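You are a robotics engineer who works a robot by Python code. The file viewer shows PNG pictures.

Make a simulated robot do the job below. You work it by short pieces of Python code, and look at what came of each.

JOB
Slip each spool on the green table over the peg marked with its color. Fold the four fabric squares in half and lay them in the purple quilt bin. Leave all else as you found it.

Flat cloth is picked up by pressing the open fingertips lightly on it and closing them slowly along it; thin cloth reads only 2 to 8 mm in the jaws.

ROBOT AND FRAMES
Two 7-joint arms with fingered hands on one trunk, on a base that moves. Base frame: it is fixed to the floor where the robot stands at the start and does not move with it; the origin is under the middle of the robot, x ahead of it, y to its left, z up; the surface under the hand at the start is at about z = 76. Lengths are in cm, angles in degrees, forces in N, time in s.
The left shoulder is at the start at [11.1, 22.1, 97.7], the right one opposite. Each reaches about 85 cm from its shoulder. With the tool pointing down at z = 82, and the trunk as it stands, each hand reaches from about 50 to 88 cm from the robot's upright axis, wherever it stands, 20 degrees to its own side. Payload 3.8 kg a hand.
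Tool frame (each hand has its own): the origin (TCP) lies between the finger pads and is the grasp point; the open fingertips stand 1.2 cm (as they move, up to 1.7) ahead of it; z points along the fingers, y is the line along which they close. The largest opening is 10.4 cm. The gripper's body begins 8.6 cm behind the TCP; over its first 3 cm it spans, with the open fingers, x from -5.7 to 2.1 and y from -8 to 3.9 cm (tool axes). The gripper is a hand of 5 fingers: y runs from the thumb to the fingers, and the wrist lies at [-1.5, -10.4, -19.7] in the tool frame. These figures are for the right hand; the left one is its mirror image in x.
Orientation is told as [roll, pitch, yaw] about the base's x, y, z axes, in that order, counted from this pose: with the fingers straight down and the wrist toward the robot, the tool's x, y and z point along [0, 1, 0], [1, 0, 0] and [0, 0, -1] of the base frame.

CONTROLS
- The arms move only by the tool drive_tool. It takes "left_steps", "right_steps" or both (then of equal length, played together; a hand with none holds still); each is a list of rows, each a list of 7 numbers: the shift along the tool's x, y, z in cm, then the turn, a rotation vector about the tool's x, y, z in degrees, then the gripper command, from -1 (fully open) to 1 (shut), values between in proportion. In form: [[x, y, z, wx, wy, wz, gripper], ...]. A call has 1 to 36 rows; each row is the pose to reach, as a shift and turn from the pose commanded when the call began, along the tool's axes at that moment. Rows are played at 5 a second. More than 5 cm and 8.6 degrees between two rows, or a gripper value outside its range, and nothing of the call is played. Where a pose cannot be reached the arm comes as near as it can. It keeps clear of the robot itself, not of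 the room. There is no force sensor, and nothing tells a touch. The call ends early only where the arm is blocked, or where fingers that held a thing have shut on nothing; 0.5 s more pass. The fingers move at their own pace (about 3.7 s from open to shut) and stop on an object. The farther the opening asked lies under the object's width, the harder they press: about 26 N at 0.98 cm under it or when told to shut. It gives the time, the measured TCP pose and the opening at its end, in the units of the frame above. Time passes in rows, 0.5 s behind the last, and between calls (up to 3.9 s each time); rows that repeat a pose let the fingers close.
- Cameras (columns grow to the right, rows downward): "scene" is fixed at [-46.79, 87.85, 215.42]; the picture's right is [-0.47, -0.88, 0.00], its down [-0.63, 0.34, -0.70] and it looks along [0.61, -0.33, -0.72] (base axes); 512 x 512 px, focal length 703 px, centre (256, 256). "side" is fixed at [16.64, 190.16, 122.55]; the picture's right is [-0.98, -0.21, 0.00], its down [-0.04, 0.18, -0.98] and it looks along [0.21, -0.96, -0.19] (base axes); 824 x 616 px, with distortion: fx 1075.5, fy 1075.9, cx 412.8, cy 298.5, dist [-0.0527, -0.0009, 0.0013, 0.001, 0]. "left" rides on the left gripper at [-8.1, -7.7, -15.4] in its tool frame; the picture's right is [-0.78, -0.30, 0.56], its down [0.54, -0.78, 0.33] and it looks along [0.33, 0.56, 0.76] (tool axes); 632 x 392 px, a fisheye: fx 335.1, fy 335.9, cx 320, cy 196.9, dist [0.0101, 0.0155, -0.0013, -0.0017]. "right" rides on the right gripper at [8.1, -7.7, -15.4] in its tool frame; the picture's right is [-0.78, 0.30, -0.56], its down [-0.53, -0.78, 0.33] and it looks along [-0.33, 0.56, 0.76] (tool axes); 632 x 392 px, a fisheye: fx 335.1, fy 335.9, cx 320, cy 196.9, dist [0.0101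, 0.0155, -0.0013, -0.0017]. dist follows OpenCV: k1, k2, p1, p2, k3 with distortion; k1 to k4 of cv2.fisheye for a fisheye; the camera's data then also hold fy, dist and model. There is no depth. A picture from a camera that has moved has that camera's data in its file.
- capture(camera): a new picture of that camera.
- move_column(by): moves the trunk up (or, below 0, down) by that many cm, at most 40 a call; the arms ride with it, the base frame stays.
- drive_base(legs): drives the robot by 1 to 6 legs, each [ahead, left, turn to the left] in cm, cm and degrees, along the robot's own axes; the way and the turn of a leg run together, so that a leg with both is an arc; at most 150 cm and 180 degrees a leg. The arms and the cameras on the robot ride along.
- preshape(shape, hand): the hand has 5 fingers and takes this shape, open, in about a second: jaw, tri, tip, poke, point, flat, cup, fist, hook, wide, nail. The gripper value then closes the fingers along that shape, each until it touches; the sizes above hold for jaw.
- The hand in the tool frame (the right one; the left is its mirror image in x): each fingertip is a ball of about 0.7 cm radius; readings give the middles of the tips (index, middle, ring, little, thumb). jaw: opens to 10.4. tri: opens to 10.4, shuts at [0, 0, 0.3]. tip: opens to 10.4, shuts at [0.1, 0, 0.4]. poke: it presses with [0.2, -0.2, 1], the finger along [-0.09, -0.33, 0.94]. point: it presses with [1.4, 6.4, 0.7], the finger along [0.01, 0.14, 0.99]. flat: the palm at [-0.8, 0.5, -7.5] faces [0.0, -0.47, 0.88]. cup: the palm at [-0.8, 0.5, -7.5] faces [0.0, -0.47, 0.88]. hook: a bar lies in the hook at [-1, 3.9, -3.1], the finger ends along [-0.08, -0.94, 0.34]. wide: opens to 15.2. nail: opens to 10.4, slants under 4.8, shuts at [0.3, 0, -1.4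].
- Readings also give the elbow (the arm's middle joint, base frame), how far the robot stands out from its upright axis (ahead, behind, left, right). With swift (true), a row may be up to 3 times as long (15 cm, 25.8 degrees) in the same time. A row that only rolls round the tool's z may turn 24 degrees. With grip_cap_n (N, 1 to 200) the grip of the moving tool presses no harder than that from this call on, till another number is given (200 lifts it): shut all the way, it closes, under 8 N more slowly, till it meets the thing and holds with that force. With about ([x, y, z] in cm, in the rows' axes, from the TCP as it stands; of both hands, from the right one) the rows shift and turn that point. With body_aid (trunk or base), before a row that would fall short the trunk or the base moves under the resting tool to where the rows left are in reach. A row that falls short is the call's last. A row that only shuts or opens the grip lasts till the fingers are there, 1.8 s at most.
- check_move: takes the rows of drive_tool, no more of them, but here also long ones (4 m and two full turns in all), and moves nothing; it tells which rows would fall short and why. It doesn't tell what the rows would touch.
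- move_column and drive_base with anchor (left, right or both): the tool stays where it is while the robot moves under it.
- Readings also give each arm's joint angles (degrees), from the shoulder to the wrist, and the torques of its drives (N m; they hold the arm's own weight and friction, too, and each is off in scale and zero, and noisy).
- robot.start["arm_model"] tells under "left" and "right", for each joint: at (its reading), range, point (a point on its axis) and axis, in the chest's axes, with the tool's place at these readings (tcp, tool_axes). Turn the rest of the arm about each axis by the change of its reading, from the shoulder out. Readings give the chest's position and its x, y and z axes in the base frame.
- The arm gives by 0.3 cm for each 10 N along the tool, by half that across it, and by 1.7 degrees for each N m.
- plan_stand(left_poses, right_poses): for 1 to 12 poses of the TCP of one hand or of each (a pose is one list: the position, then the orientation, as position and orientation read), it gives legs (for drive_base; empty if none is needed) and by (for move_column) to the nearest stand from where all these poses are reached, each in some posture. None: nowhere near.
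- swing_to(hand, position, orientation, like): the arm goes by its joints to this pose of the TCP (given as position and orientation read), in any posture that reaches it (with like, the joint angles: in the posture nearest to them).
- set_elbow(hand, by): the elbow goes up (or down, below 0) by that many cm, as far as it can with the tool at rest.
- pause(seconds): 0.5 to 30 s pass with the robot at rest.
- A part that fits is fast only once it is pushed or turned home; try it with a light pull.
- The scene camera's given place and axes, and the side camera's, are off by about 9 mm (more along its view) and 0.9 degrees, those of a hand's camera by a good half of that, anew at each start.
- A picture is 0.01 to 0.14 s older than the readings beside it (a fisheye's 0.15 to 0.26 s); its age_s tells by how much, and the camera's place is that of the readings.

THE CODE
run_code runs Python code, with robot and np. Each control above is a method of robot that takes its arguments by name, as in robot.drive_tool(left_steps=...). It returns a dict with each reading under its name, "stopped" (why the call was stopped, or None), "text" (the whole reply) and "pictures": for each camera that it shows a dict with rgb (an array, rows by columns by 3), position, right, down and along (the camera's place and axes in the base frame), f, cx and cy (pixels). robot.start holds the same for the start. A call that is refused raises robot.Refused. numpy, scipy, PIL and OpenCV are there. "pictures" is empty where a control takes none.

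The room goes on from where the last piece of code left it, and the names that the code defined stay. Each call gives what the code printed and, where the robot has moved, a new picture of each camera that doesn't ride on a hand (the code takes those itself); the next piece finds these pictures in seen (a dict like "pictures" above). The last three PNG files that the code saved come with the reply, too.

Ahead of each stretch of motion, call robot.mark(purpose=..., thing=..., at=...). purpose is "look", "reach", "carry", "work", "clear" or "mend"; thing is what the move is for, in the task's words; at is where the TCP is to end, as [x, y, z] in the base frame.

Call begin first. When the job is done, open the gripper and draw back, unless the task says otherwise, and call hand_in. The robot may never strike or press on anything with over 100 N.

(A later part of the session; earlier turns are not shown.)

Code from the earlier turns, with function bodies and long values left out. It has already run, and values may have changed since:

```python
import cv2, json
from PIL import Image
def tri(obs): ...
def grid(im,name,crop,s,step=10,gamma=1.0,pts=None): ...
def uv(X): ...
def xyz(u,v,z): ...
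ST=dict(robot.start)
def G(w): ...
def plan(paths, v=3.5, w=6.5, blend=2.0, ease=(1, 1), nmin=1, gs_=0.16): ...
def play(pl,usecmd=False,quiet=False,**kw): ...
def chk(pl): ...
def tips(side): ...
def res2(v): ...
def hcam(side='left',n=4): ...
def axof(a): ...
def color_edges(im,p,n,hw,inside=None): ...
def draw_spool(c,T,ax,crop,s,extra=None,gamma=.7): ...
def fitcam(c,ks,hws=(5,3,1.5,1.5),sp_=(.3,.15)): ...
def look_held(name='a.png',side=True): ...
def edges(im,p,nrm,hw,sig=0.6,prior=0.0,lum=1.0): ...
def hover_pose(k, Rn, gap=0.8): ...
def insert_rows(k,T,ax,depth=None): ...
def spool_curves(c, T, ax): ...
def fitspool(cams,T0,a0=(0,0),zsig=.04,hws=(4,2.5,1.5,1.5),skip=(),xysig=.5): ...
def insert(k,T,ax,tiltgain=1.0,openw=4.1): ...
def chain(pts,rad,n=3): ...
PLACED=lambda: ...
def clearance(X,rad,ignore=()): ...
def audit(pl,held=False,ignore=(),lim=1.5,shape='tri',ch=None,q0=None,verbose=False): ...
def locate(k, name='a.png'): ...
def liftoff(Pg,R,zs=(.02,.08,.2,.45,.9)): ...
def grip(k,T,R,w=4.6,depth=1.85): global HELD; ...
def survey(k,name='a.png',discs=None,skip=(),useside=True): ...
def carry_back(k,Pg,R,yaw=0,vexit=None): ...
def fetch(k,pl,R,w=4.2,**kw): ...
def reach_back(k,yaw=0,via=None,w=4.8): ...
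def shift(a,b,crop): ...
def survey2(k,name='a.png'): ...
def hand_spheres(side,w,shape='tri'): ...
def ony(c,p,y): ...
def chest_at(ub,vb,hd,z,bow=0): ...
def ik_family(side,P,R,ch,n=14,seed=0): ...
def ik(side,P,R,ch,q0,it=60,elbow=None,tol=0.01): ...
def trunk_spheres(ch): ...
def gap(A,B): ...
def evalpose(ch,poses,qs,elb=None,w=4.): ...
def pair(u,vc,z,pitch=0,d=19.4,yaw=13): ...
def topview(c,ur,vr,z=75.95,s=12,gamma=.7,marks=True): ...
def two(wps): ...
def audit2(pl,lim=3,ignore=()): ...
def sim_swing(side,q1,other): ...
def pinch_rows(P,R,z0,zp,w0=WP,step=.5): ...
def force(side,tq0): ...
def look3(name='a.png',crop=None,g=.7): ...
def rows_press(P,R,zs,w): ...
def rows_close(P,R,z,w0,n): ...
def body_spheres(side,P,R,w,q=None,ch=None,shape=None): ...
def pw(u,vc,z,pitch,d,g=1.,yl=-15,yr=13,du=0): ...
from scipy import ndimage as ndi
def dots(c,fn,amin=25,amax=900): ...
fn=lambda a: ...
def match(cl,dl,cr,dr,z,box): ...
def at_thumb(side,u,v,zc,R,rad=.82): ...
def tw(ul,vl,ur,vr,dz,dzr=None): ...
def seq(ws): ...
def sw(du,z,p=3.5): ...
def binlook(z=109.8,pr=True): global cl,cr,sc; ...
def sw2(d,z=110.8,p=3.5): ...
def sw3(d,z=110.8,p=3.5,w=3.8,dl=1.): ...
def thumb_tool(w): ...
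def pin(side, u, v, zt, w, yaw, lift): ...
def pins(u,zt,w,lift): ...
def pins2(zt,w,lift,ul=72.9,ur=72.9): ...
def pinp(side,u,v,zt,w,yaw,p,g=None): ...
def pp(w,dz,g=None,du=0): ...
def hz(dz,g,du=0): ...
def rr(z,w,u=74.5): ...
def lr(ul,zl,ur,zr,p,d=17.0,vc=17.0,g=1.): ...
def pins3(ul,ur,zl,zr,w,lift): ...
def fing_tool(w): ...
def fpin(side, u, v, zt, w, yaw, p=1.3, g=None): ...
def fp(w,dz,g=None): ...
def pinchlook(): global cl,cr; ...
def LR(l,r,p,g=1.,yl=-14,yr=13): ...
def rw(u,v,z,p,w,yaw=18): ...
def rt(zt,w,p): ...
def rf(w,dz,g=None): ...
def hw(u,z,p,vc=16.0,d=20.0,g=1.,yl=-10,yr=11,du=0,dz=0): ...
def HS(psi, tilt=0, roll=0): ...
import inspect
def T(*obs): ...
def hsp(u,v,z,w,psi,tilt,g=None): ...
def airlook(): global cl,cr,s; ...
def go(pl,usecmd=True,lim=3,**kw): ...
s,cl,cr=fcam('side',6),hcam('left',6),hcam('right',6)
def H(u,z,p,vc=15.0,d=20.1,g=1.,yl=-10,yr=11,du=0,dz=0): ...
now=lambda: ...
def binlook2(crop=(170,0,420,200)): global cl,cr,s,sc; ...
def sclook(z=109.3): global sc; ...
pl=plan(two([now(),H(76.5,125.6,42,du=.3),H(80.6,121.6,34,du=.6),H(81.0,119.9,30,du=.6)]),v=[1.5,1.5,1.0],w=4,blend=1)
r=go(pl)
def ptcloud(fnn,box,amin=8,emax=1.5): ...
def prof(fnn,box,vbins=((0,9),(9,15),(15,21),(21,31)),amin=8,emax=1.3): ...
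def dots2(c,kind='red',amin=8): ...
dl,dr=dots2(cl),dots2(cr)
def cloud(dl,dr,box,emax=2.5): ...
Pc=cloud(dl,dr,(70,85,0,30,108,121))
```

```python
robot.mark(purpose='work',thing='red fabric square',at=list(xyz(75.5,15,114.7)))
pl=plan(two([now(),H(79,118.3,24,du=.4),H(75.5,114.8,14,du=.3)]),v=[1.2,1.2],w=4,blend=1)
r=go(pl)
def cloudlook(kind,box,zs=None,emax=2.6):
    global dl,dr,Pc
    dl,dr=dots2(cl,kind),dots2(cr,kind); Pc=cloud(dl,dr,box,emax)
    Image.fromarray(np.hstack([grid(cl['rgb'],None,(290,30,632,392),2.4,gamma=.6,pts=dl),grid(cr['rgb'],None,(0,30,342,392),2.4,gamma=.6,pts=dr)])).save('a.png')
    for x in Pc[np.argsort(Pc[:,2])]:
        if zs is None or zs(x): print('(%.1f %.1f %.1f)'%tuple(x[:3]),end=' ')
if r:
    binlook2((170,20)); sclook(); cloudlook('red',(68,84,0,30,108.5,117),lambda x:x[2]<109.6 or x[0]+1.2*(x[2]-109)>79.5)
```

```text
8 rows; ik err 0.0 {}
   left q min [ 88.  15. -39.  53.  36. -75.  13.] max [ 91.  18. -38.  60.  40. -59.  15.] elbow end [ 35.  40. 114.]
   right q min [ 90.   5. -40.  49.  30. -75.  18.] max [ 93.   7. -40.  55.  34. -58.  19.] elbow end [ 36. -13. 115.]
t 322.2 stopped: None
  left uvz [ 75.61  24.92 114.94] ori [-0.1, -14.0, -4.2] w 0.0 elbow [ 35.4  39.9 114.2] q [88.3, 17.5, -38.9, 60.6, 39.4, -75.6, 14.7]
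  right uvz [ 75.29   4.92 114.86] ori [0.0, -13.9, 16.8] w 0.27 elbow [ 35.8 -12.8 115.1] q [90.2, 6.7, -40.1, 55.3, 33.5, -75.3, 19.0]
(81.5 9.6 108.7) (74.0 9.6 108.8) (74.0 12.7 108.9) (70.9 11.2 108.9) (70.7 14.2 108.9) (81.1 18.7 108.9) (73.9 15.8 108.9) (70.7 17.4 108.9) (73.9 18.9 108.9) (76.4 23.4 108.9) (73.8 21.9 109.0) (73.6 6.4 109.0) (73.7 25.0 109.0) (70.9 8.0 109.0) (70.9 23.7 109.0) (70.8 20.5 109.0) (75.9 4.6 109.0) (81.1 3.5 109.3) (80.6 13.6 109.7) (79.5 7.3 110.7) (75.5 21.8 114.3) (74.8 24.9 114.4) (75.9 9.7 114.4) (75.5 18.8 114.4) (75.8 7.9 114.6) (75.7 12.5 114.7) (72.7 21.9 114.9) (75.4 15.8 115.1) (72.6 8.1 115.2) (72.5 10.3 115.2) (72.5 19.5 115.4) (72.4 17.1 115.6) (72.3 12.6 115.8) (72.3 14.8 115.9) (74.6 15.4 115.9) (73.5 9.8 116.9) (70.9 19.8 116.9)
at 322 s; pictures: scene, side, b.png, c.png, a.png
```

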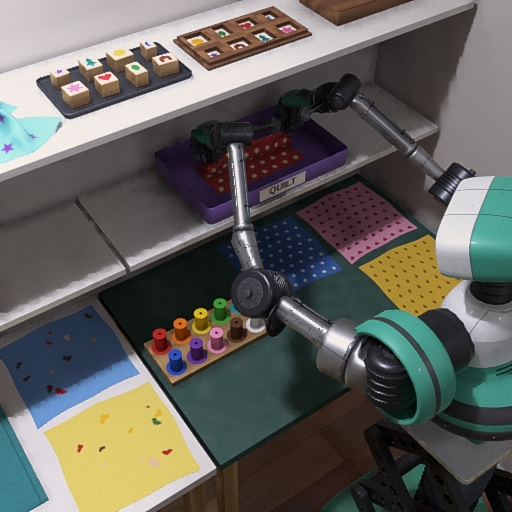

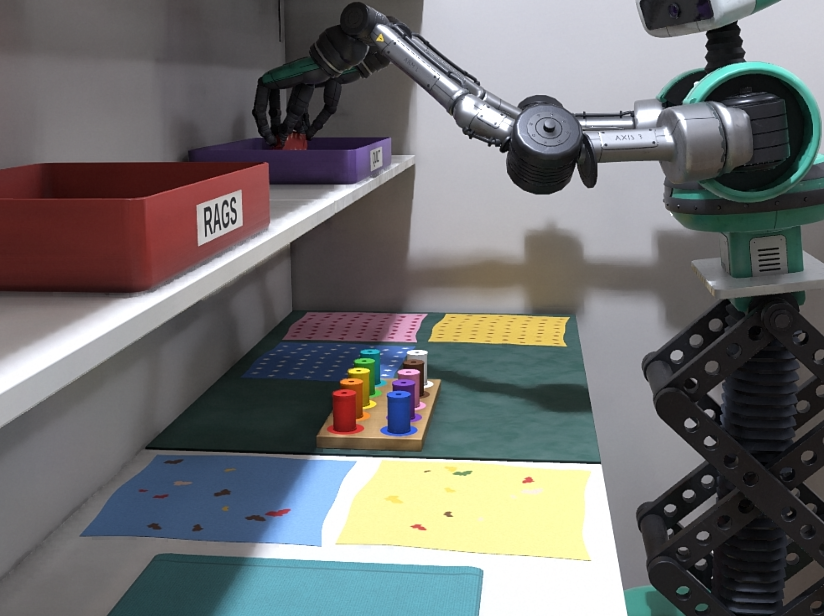

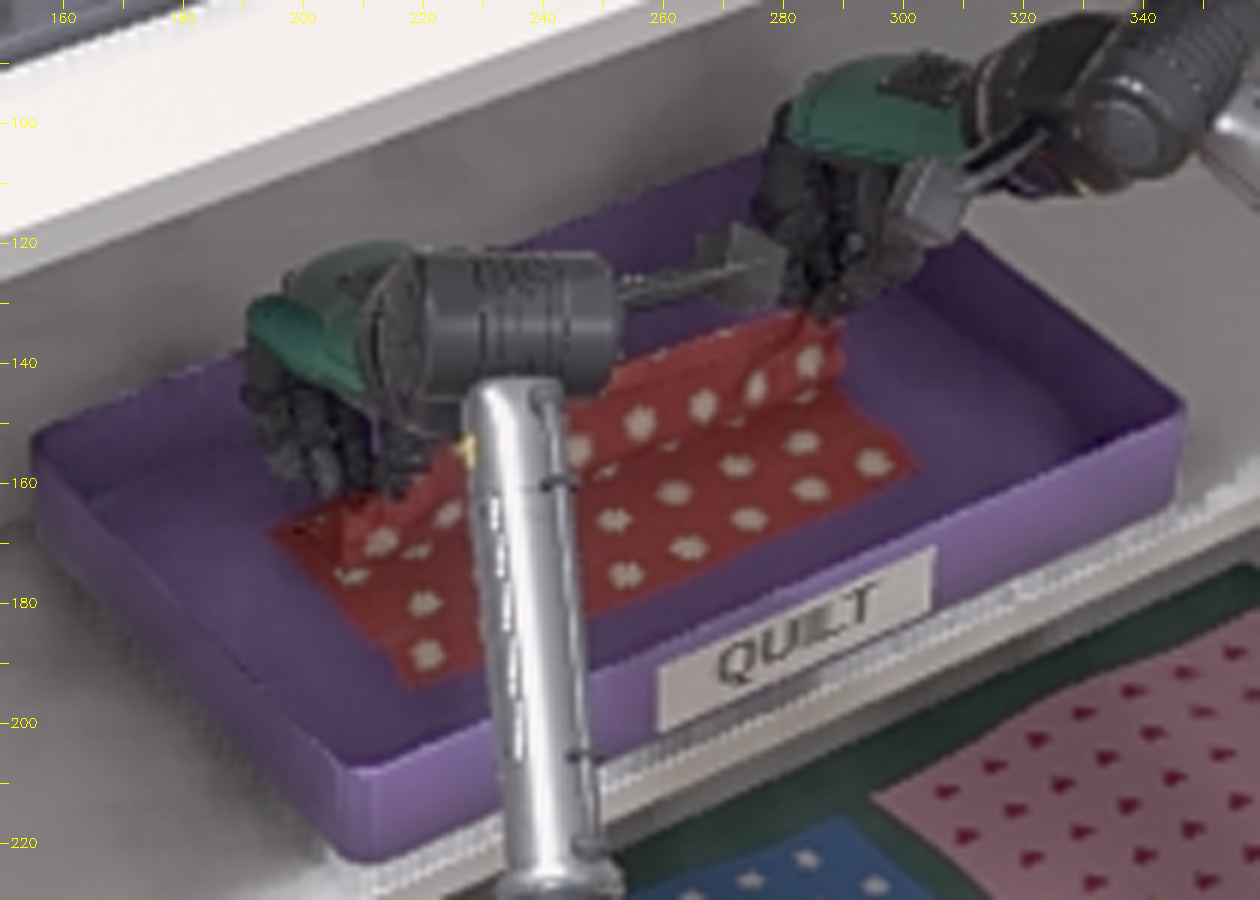

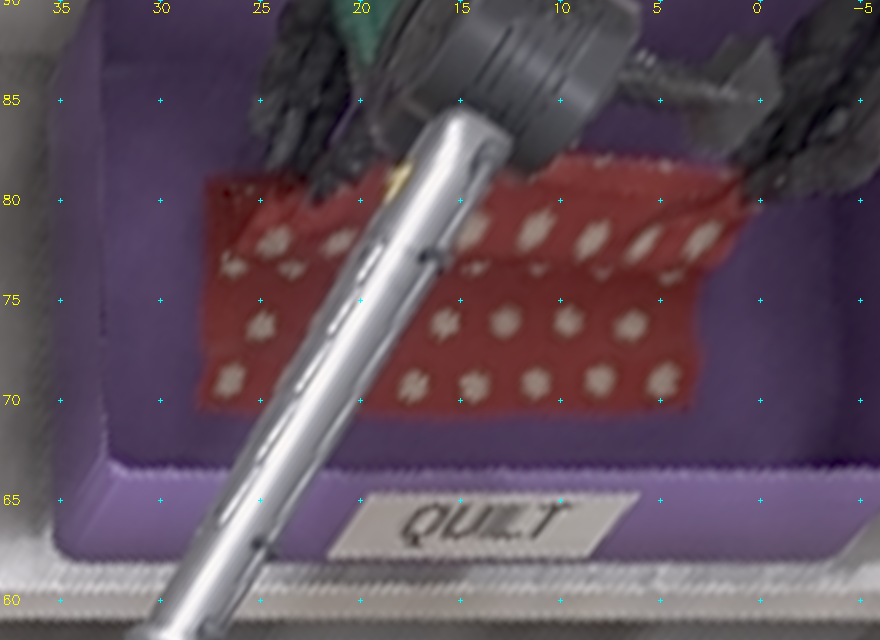

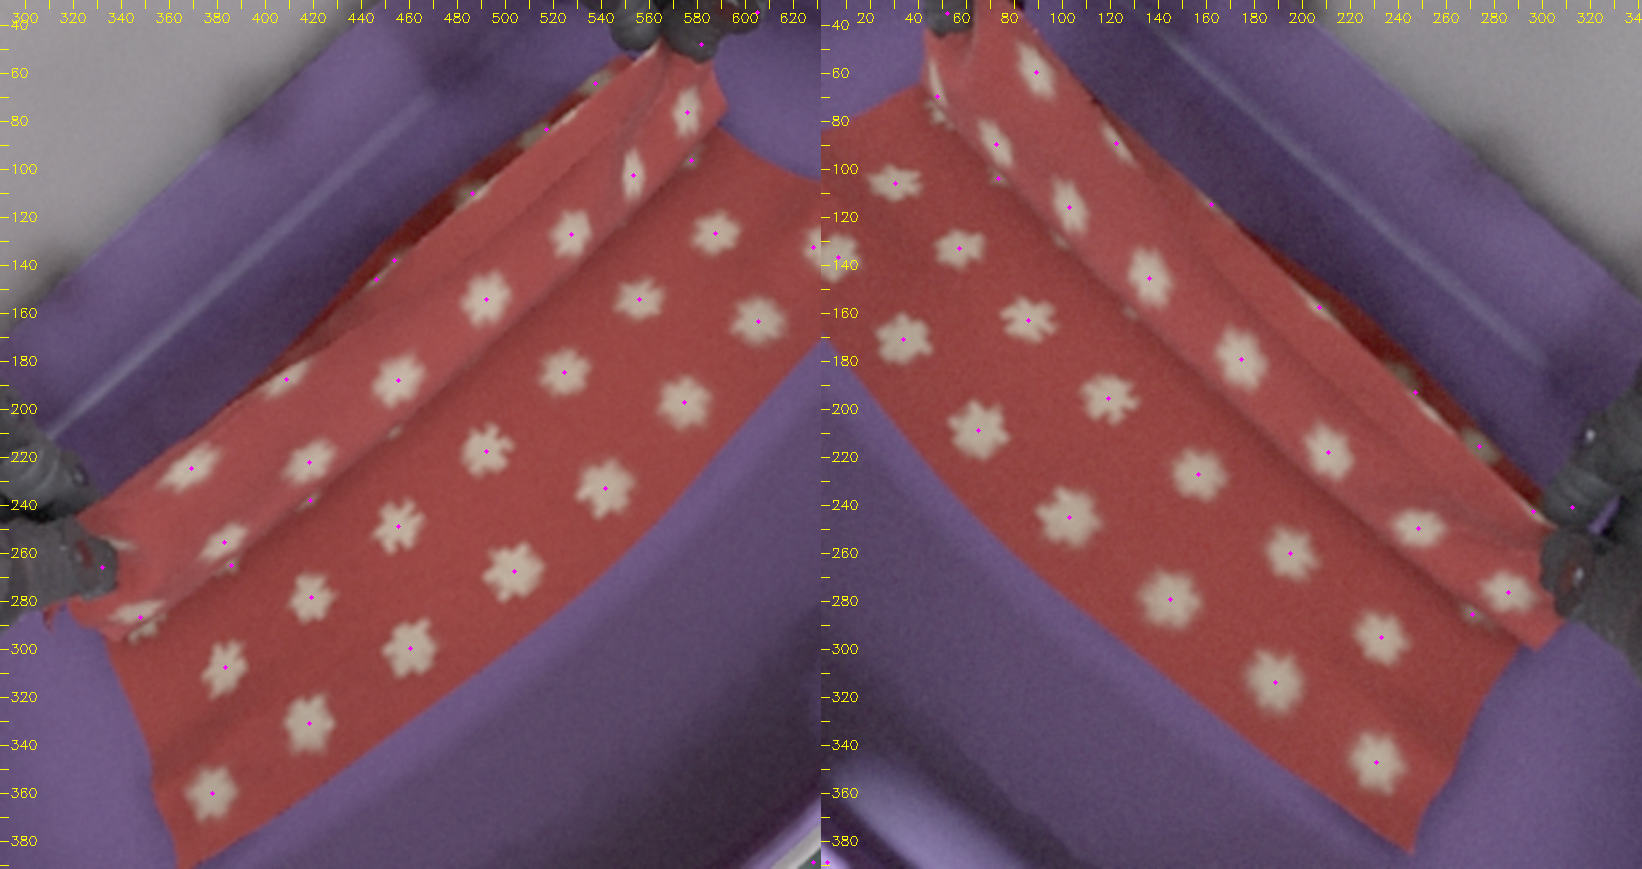

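```python
robot.mark(purpose='work',thing='red fabric square',at=list(xyz(71.1,15.1,111.0)))
pl=plan(two([now(),H(73,112.5,15,du=.1,vc=15.05),H(71.1,111.05,16,du=0,vc=15.1,d=20.2)]),v=[1.1,.9],w=4,blend=1)
r=go(pl)
if r:
    binlook2((170,20)); sclook(); cloudlook('red',(68,84,0,30,108.5,112))
    print(uv(tips('left')).round(2),uv(tips('right')).round(2))
```

```text
8 rows; ik err 0.0 {'l:shelf': (1.1, 7), 'l:binfloor': (0.8, 7), 'r:shelf': (1.1, 7), 'r:binfloor': (0.8, 7)}
   left q min [ 76.  18. -39.  62.  38. -78.  16.] max [ 87.  26. -38.  82.  39. -76.  23.] elbow end [ 33.  44. 109.]
   right q min [ 79.   7. -41.  57.  31. -79.  19.] max [ 89.  14. -40.  77.  33. -75.  26.] elbow end [ 34. -17. 109.]
t 324.2 stopped: None
  left uvz [ 71.03  25.1  111.12] ori [-0.3, -16.1, -4.1] w 0.0 elbow [ 33.   44.5 109.1] q [76.9, 26.8, -39.0, 82.7, 38.7, -77.4, 23.5]
  right uvz [ 70.94   5.   111.13] ori [0.0, -15.5, 17.2] w 0.27 elbow [ 34.5 -16.9 109.7] q [79.5, 14.8, -41.7, 77.3, 32.1, -79.0, 26.8]
(73.7 7.5 108.7) (73.5 13.4 108.9) (70.6 14.3 109.0) (70.5 17.4 109.0) (70.7 11.3 109.0) (70.7 20.6 109.1) (75.9 14.9 109.1) (76.1 18.0 109.2) (70.6 23.7 109.2) (70.7 8.2 109.2) (76.2 21.1 109.2) (75.8 11.9 109.3) (73.1 16.7 109.3) (73.4 7.6 109.3) (76.2 24.2 109.3) (79.3 19.9 109.4) (73.3 22.8 109.5) (79.3 23.0 109.5) (79.2 16.7 109.5) (76.0 8.9 109.5) (78.8 13.5 109.7) (79.1 7.3 109.8) (78.8 10.4 109.8) (75.8 6.2 109.9) (72.2 19.2 110.0) (78.4 25.3 110.1) (71.3 19.2 110.5) (70.7 21.9 110.8) (72.2 24.4 110.9) (71.1 15.8 111.2) (70.3 10.0 111.8) [[ 71.43  24.65 110.93]
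 [ 71.6   26.05 110.67]
 [ 71.61  27.78 111.05]
 [ 71.71  29.44 112.34]
 [ 70.66  25.31 110.61]] [[ 71.78   5.69 110.87]
 [ 71.64   4.08 110.94]
 [ 71.64   2.41 111.22]
 [ 71.88   0.78 112.34]
 [ 70.54   5.05 110.92]]
at 324 s; pictures: scene, side, b.png, c.png, a.png
```

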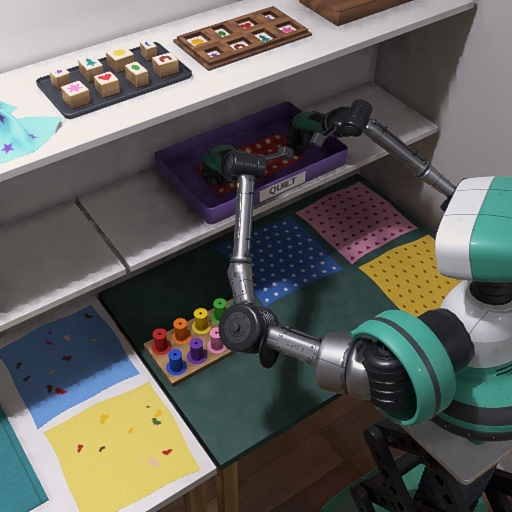

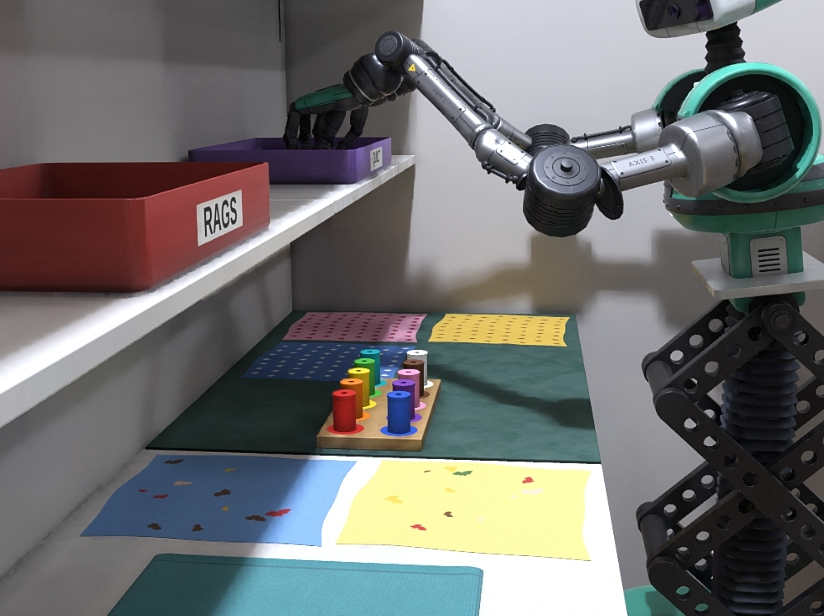

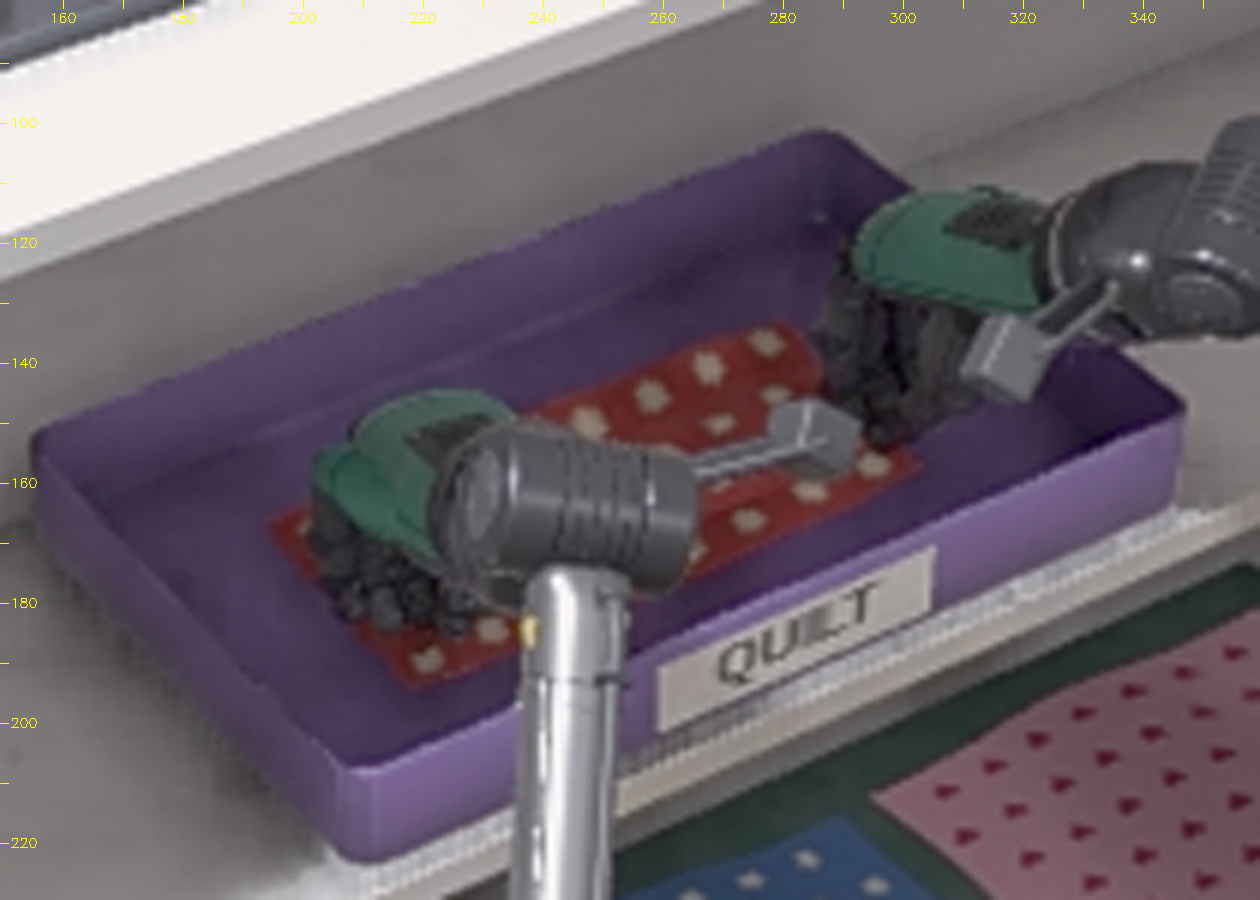

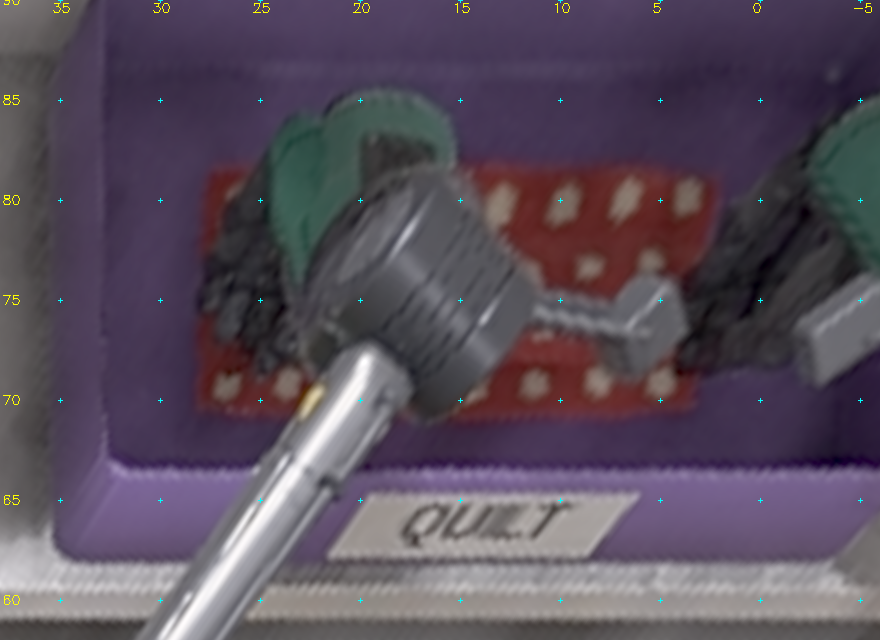

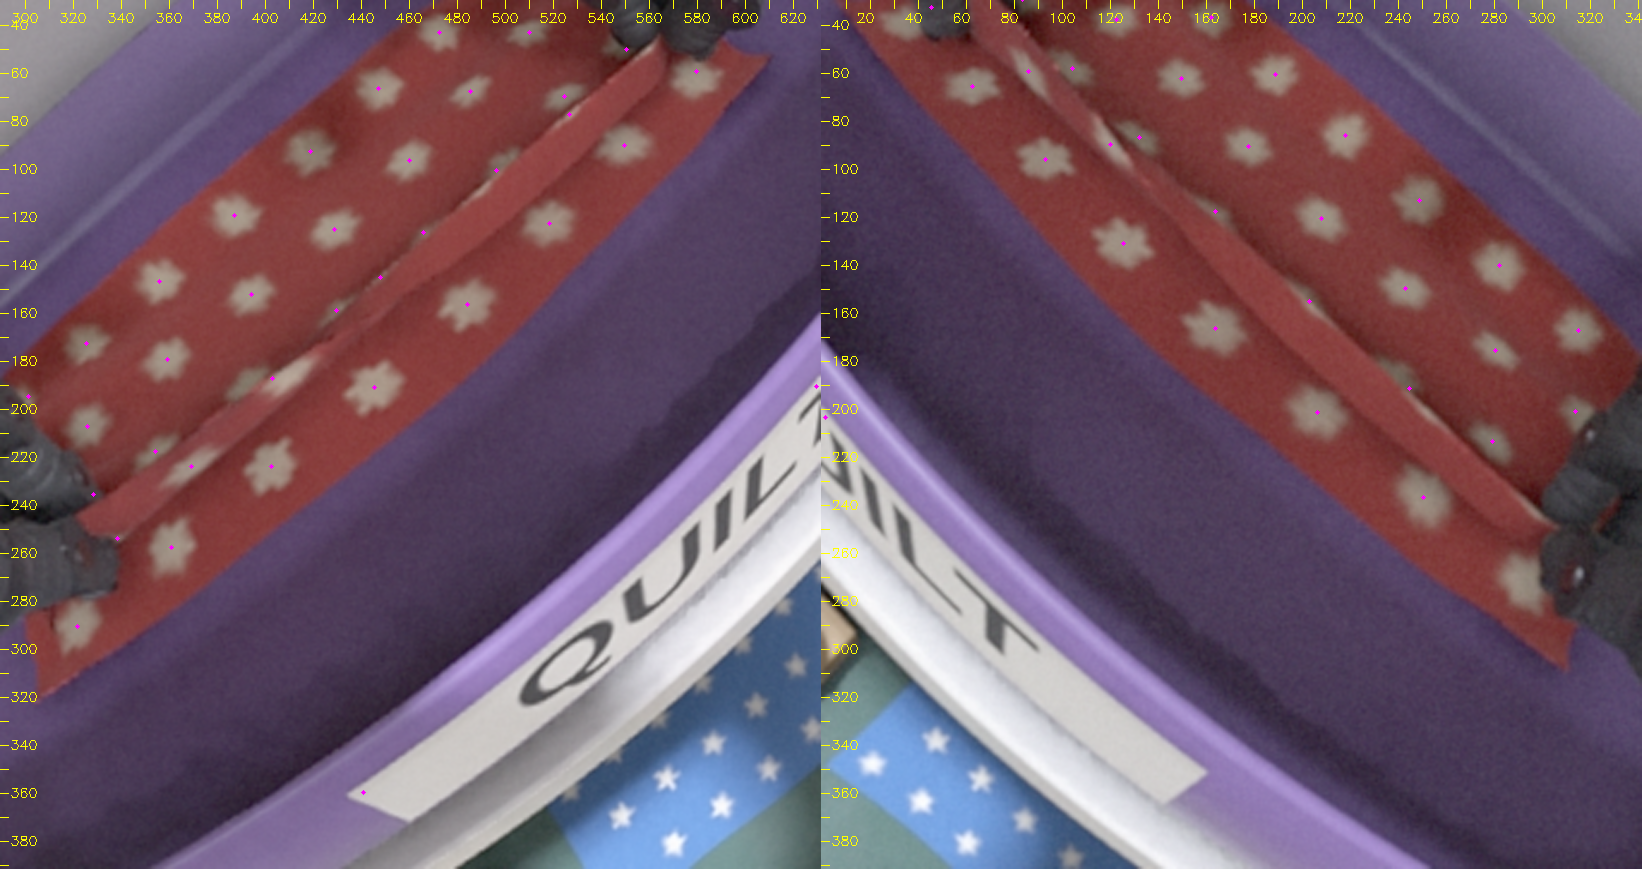

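```python
def release(uf,zf,vl,vr,p0=14,yl=-10,yr=11,up=4.5):
    ws=[]
    for w,du,dz,p in [(0,.2,.1,p0),(.6,0,0,p0*.8),(1.2,0,0,p0*.6),(1.8,0,.03,6),(2.4,0,.08,5),(3.0,0,.4,5),(3.3,0,1.5,6),(3.3,-.3,up*.7,8),(3.3,-.6,up,10)]:
        g=1. if w==0 else None
        ws.append((fpin('left',uf+du,vl,zf+dz,w,yl,p,g),fpin('right',uf+du,vr,zf+dz,w,yr,p,g)))
    return seq(ws)
robot.mark(purpose='clear',thing='red fabric square',at=list(xyz(68.2,15.1,115)))
r=go(release(71.1,110.55,25.1,5.15))
if r:
    binlook2((170,20)); sclook(); cloudlook('red',(66,84,0,30,108.5,111.5))
```

```text
9 rows; ik err 0.0 {'l:shelf': (0.8, 2), 'l:binF': (1.7, 5), 'l:binfloor': (0.5, 2), 'r:shelf': (0.8, 2), 'r:binF': (1.7, 5), 'r:binfloor': (0.5, 2)}
   left q min [ 77.  24. -40.  76.  39. -89.  21.] max [ 83.  27. -38.  82.  44. -79.  23.] elbow end [ 34.  44. 112.]
   right q min [ 80.  12. -42.  70.  33. -89.  24.] max [ 85.  15. -40.  77.  37. -80.  27.] elbow end [ 35. -16. 112.]
t 326.4 stopped: None
  left uvz [ 68.05  25.47 115.11] ori [0.0, -10.2, -4.3] w 3.42 elbow [ 33.8  43.9 111.9] q [83.0, 25.6, -37.7, 81.8, 42.9, -88.8, 22.3]
  right uvz [ 68.06   4.74 115.11] ori [0.0, -9.8, 17.1] w 3.15 elbow [ 35.2 -16.2 112.5] q [85.1, 13.3, -39.7, 76.3, 36.2, -89.8, 25.8]
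(71.7 13.7 109.1) (72.0 10.7 109.1) (71.8 16.8 109.1) (69.1 5.1 109.2) (69.2 21.9 109.2) (74.9 15.1 109.2) (72.1 19.8 109.2) (72.1 22.9 109.3) (75.1 18.2 109.3) (74.9 12.0 109.3) (72.4 7.7 109.3) (72.4 4.7 109.4) (75.3 21.3 109.4) (69.0 18.9 109.4) (69.1 24.8 109.4) (75.2 24.4 109.4) (68.8 15.8 109.4) (78.3 20.0 109.5) (75.5 6.0 109.5) (75.1 9.0 109.5) (78.3 23.2 109.5) (78.2 16.8 109.5) (69.0 12.7 109.6) (72.2 25.9 109.6) (77.9 13.7 109.8) (69.4 9.6 109.8) (78.3 7.4 109.9) (77.9 10.5 109.9) (69.5 6.4 110.0)
at 326 s; pictures: scene, side, b.png, c.png, a.png
```

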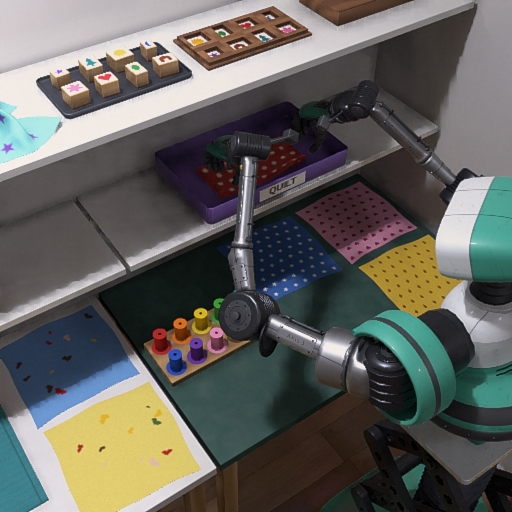

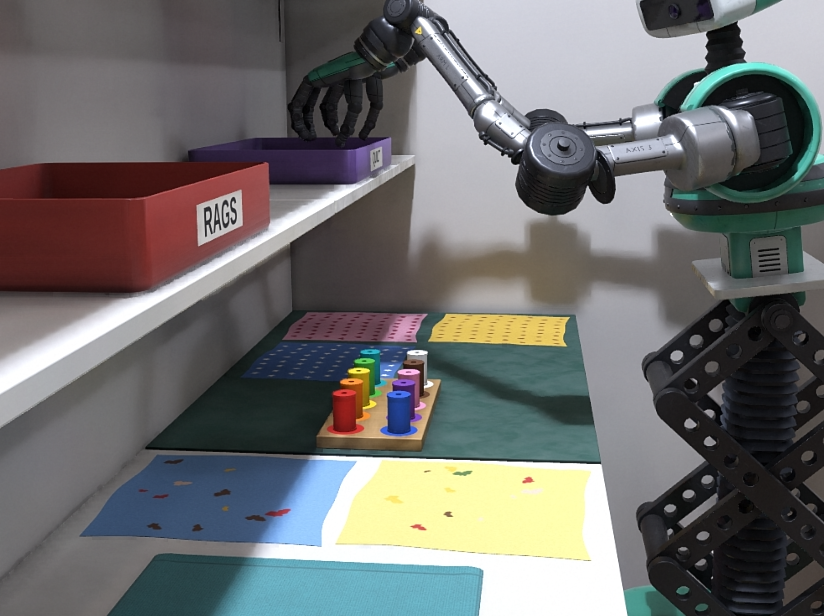

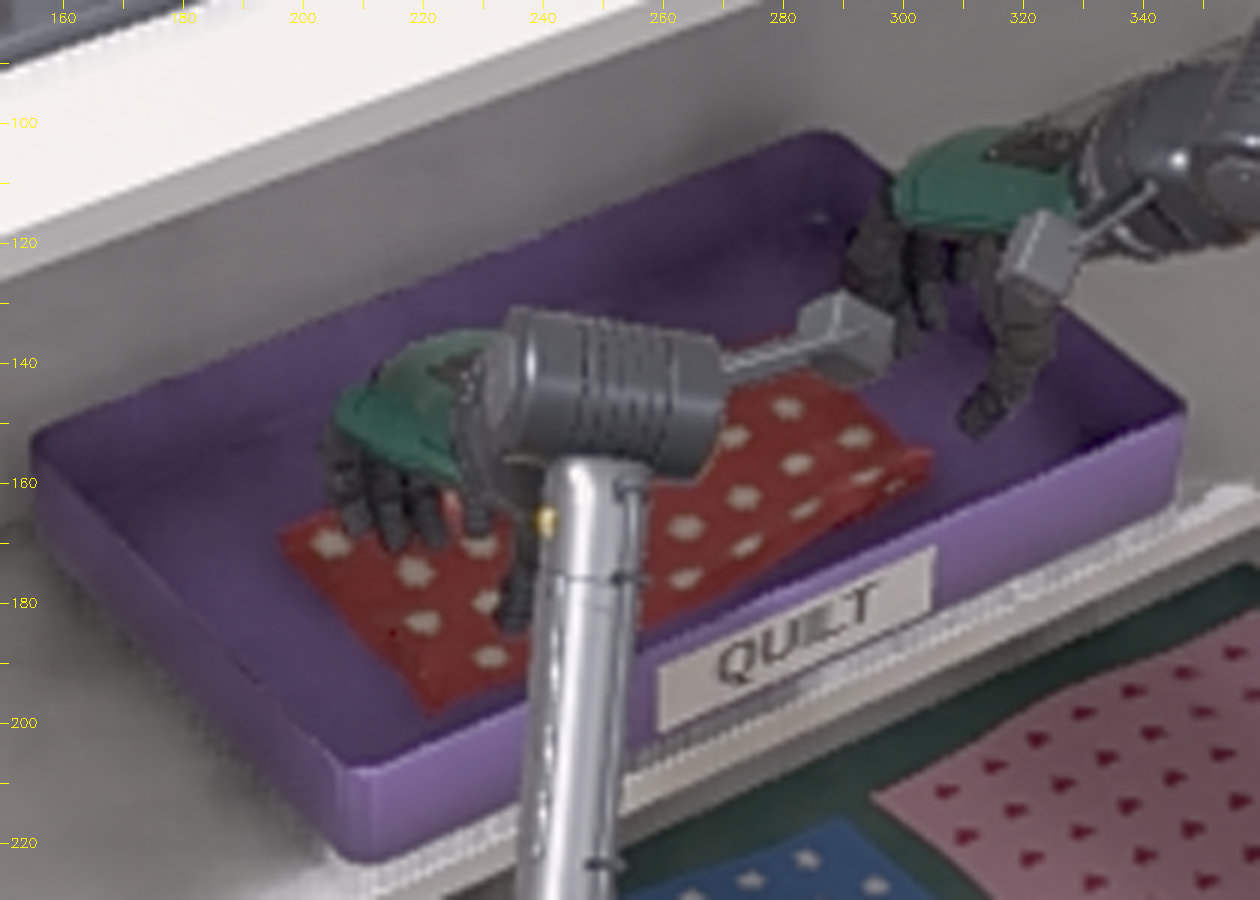

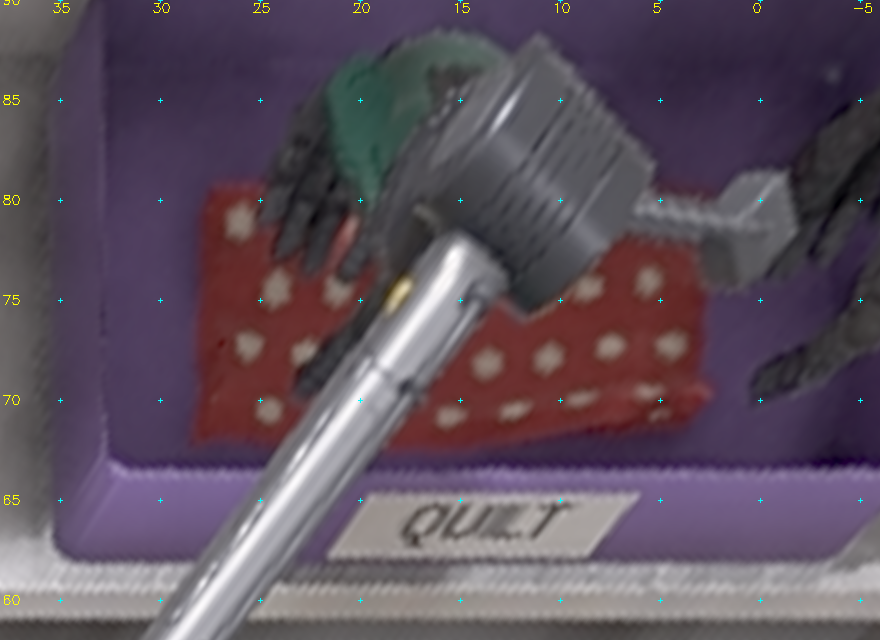

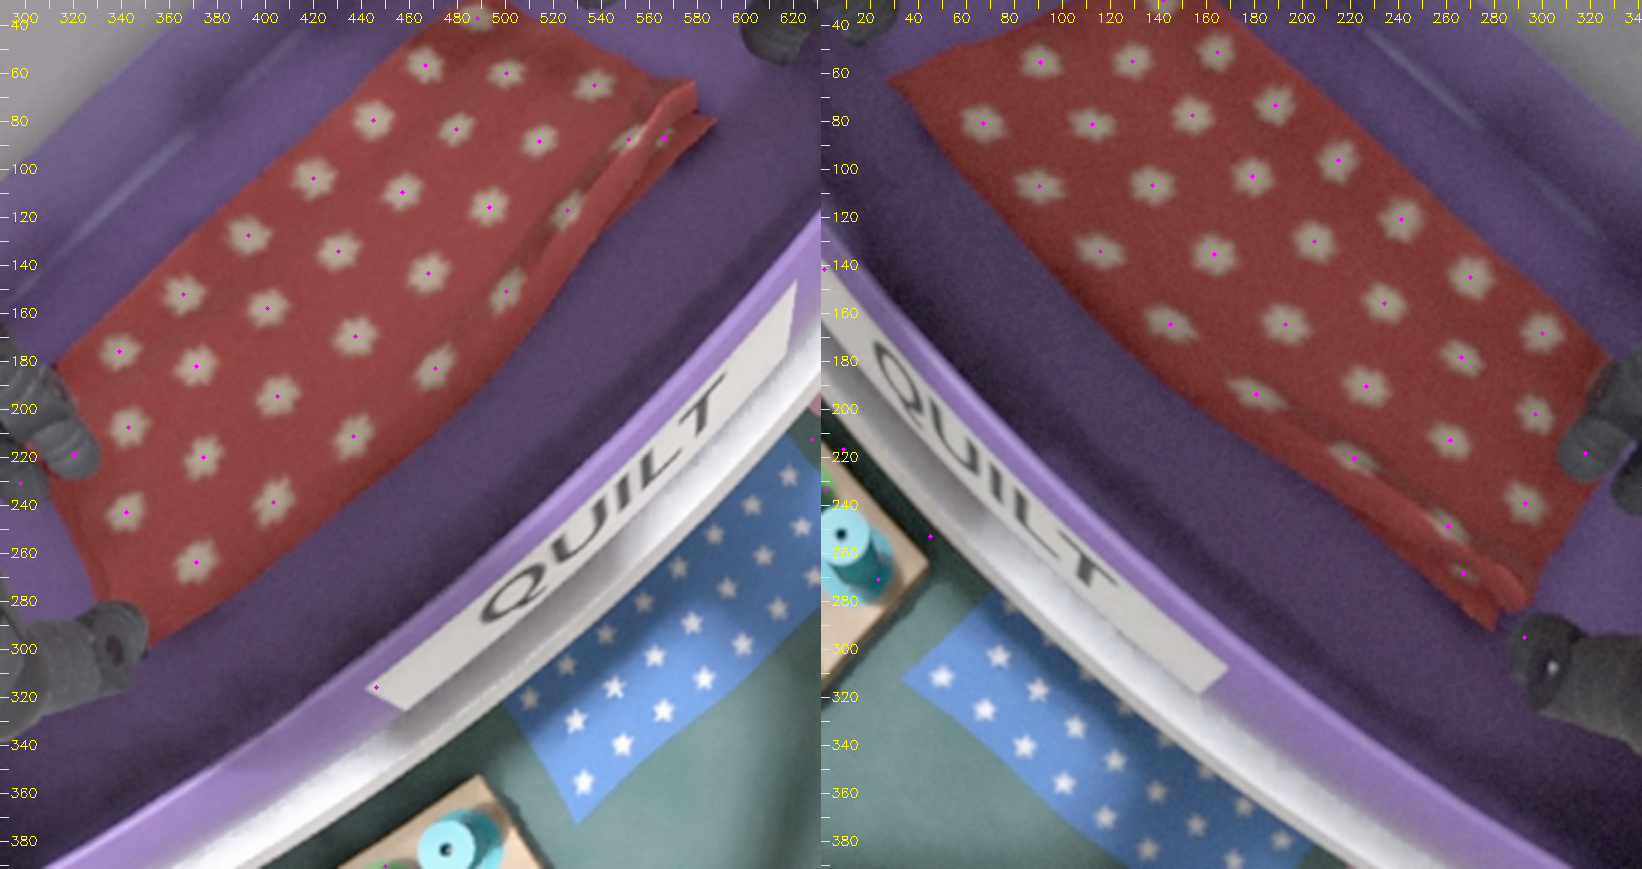

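```python
robot.mark(purpose='reach',thing='blue fabric square',at=list(xyz(59.8,9.4,80)))
g0=G(2.9)
pl=plan(two([now(),H(62,118,20,vc=14.5,d=20.4,g=g0),H(53.5,116,26,vc=13,d=20.4,g=g0),H(53,100,20,vc=11,d=20.3,g=g0),H(55.5,86,8,vc=9.6,d=20.2,g=g0),H(59.7,80.0,2,vc=9.3,d=20.0,g=g0,du=.6)]),v=[3,3.5,4,4,2.5],w=6)
r=go(pl)
def tablook(ur,vr,z=75.95,gamma=.6,s_=20):
    global cl,cr
    cl,cr=hcam('left',5),hcam('right',5)
    Image.fromarray(np.vstack([topview(c,ur,vr,z=z,s=s_,gamma=gamma) for c in (cl,cr)])).save('a.png')
    Image.fromarray(np.vstack([grid(c['rgb'],None,(0,0,632,392),1.3,gamma=gamma,step=0) for c in (cl,cr)])).save('b.png')
if r: tablook((53,70),(-8,28),s_=30)
```

```text
17 rows; ik err 0.0 {'l:binF': (1.5, 1), 'l:p_teal': (2.7, 15), 'r:wall': (-0.9, 9), 'r:binF': (1.5, 1), 'arms': (2.4, 16)}
   left q min [ 43.  27. -53.  87.  20. -94.  25.] max [ 81.  43. -32. 132.  42. -67.  49.] elbow end [25. 45. 97.]
   right q min [ 39.  15. -48.  82.  22. -97.  28.] max [ 83.  41. -35. 131.  35. -65.  45.] elbow end [ 23. -25.  96.]
t 330.2 stopped: None
  left uvz [60.1  19.22 80.09] ori [0.1, -2.2, -4.2] w 3.05 elbow [25.3 45.1 96.9] q [46.7, 28.9, -52.0, 93.4, 23.3, -66.8, 40.1]
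  right uvz [59.1  -0.72 80.15] ori [0.1, -1.9, 17.1] w 2.88 elbow [ 23.2 -25.2  96.6] q [43.1, 32.8, -47.8, 96.7, 26.2, -65.7, 35.2]
at 330 s; pictures: scene, side, a.png, b.png
```

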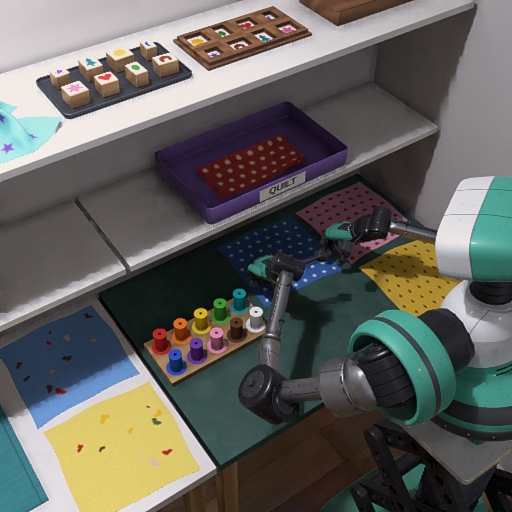

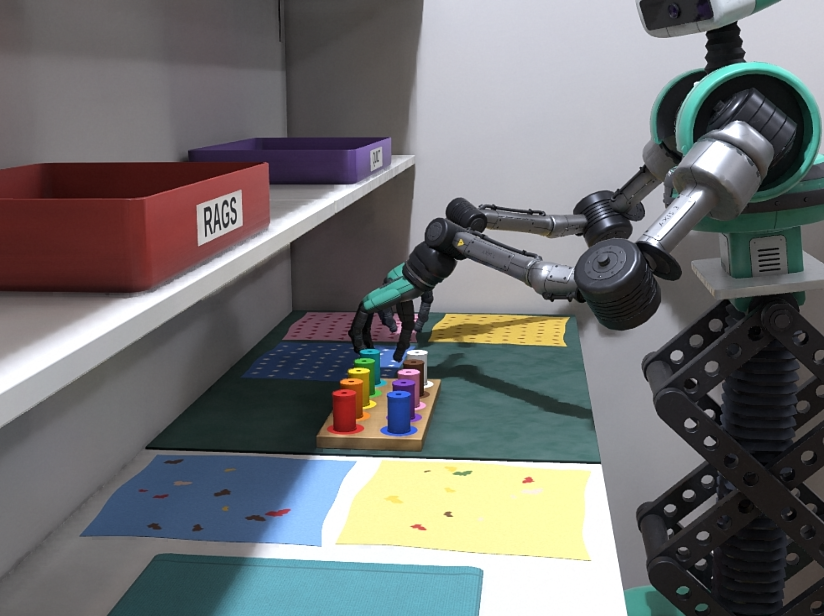

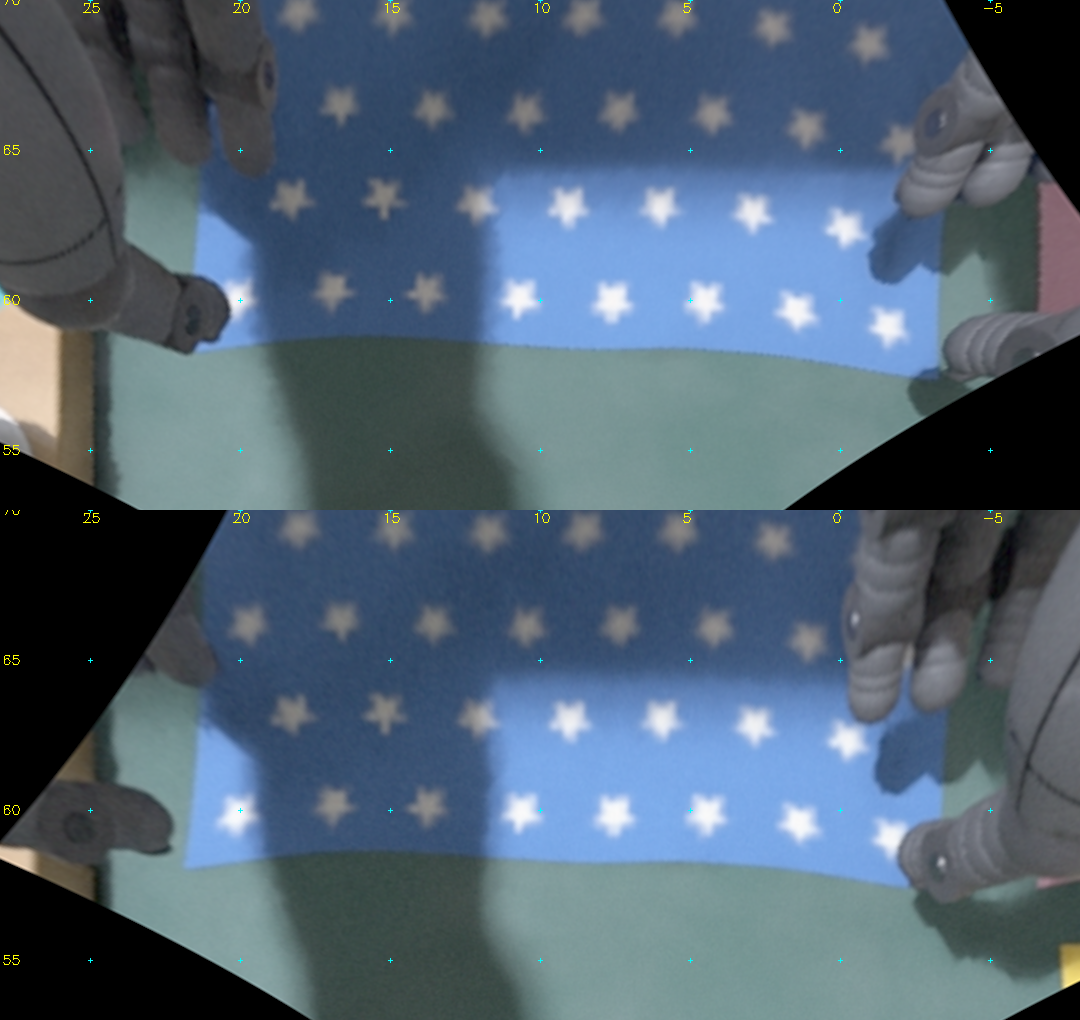

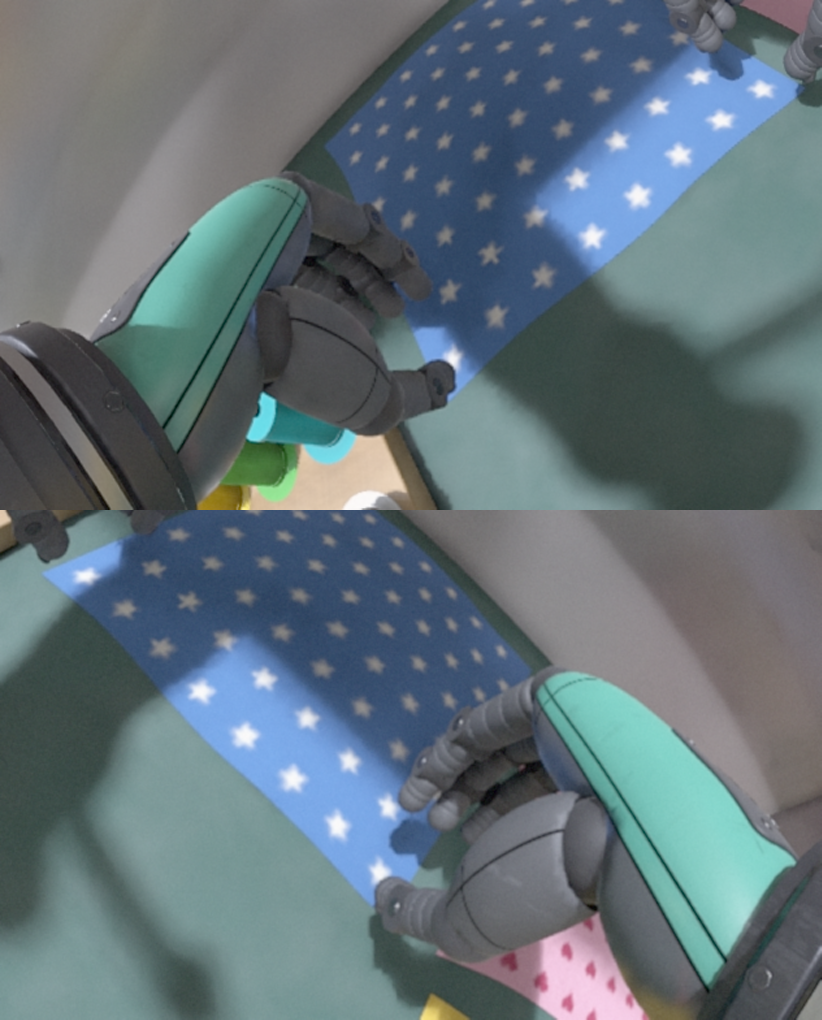

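```python
src=inspect.getsource(audit2)+"    return worst\n"
exec(src)
def go(pl,usecmd=True,lim=3,minc=0.3,skip=('table','floor','shelf'),**kw):
    wst=audit2(pl,lim); t=chk(pl)
    bad={k:v for k,v in wst.items() if v[0]<(1.0 if 'wall' in k or k=='arms' else minc) and not any(s_ in k for s_ in skip)}
    if bad: print('NOT PLAYED: close',bad); return None
    if 'every row is in reach' not in t: print('NOT PLAYED:',t[:400]); return None
    return play(pl,usecmd=usecmd,**kw)
def FP(F,zt,w,g=None,dz=(0,0),p=1.3,yl=-10,yr=11): return (fpin('left',*F[0],zt+dz[0],w,yl,p,g),fpin('right',*F[1],zt+dz[1],w,yr,p,g))
def tq(): return {s_:np.array(ST[s_+'_joint torques']) for s_ in ('left','right')}
F=((62.85,19.1),(62.05,-.8))
robot.mark(purpose='reach',thing='blue fabric square',at=list(xyz(60.3,9.2,77)))
r=go(plan(two([now(),FP(F,77.1,2.9)]),v=1.0,w=4))
if r:
    tq1=tq(); r=play(seq([FP(F,76.85,2.9),FP(F,76.65,2.9)]),usecmd=True)
    for s_ in ('left','right'): print(force(s_,tq1),uv(tips(s_))[[0,1,2,4]].round(2).tolist())
    pinchlook()
```

```text
4 rows; ik err 0.0 {'l:table': (0.5, 3), 'l:board': (1.4, 3), 'l:p_teal': (2.9, 1), 'r:table': (0.5, 3), 'arms': (2.5, 0)}
   left q min [ 46.  27. -53.  88.  23. -66.  39.] max [ 46.  29. -52.  93.  23. -63.  40.] elbow end [25. 44. 96.]
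   right q min [ 43.  31. -49.  91.  26. -65.  34.] max [ 43.  32. -48.  95.  26. -62.  35.] elbow end [ 23. -25.  96.]
t 331.4 stopped: None
  left uvz [60.78 19.32 77.51] ori [0.2, -1.7, -4.1] w 3.05 elbow [25.5 44.5 96.7] q [46.8, 27.8, -54.0, 88.5, 22.8, -62.9, 40.1]
  right uvz [59.62 -1.24 77.5 ] ori [0.1, -1.2, 17.1] w 2.88 elbow [ 23.  -24.6  96.2] q [42.2, 31.7, -48.4, 92.2, 25.8, -62.1, 33.9]
t 332.2 stopped: None
  left uvz [60.75 19.34 77.06] ori [0.2, -1.8, -4.2] w 3.05 elbow [25.4 44.5 96.6] q [46.4, 27.7, -54.1, 88.1, 22.4, -62.2, 40.2]
  right uvz [59.66 -1.24 77.06] ori [0.1, -1.2, 17.1] w 2.88 elbow [ 23.  -24.5  96.1] q [42.0, 31.5, -48.6, 91.6, 25.5, -61.5, 33.9]
[ 0.2 -0.7  0. ] [[62.9, 18.39, 76.76], [63.13, 20.07, 76.7], [63.39, 21.66, 77.12], [58.59, 19.64, 76.74]]
[ 5.1  1.8 -4.8] [[61.71, -0.27, 76.75], [62.01, -1.94, 76.7], [62.39, -3.55, 77.09], [57.53, -1.64, 76.58]]
at 332 s; pictures: scene, side, a.png
```

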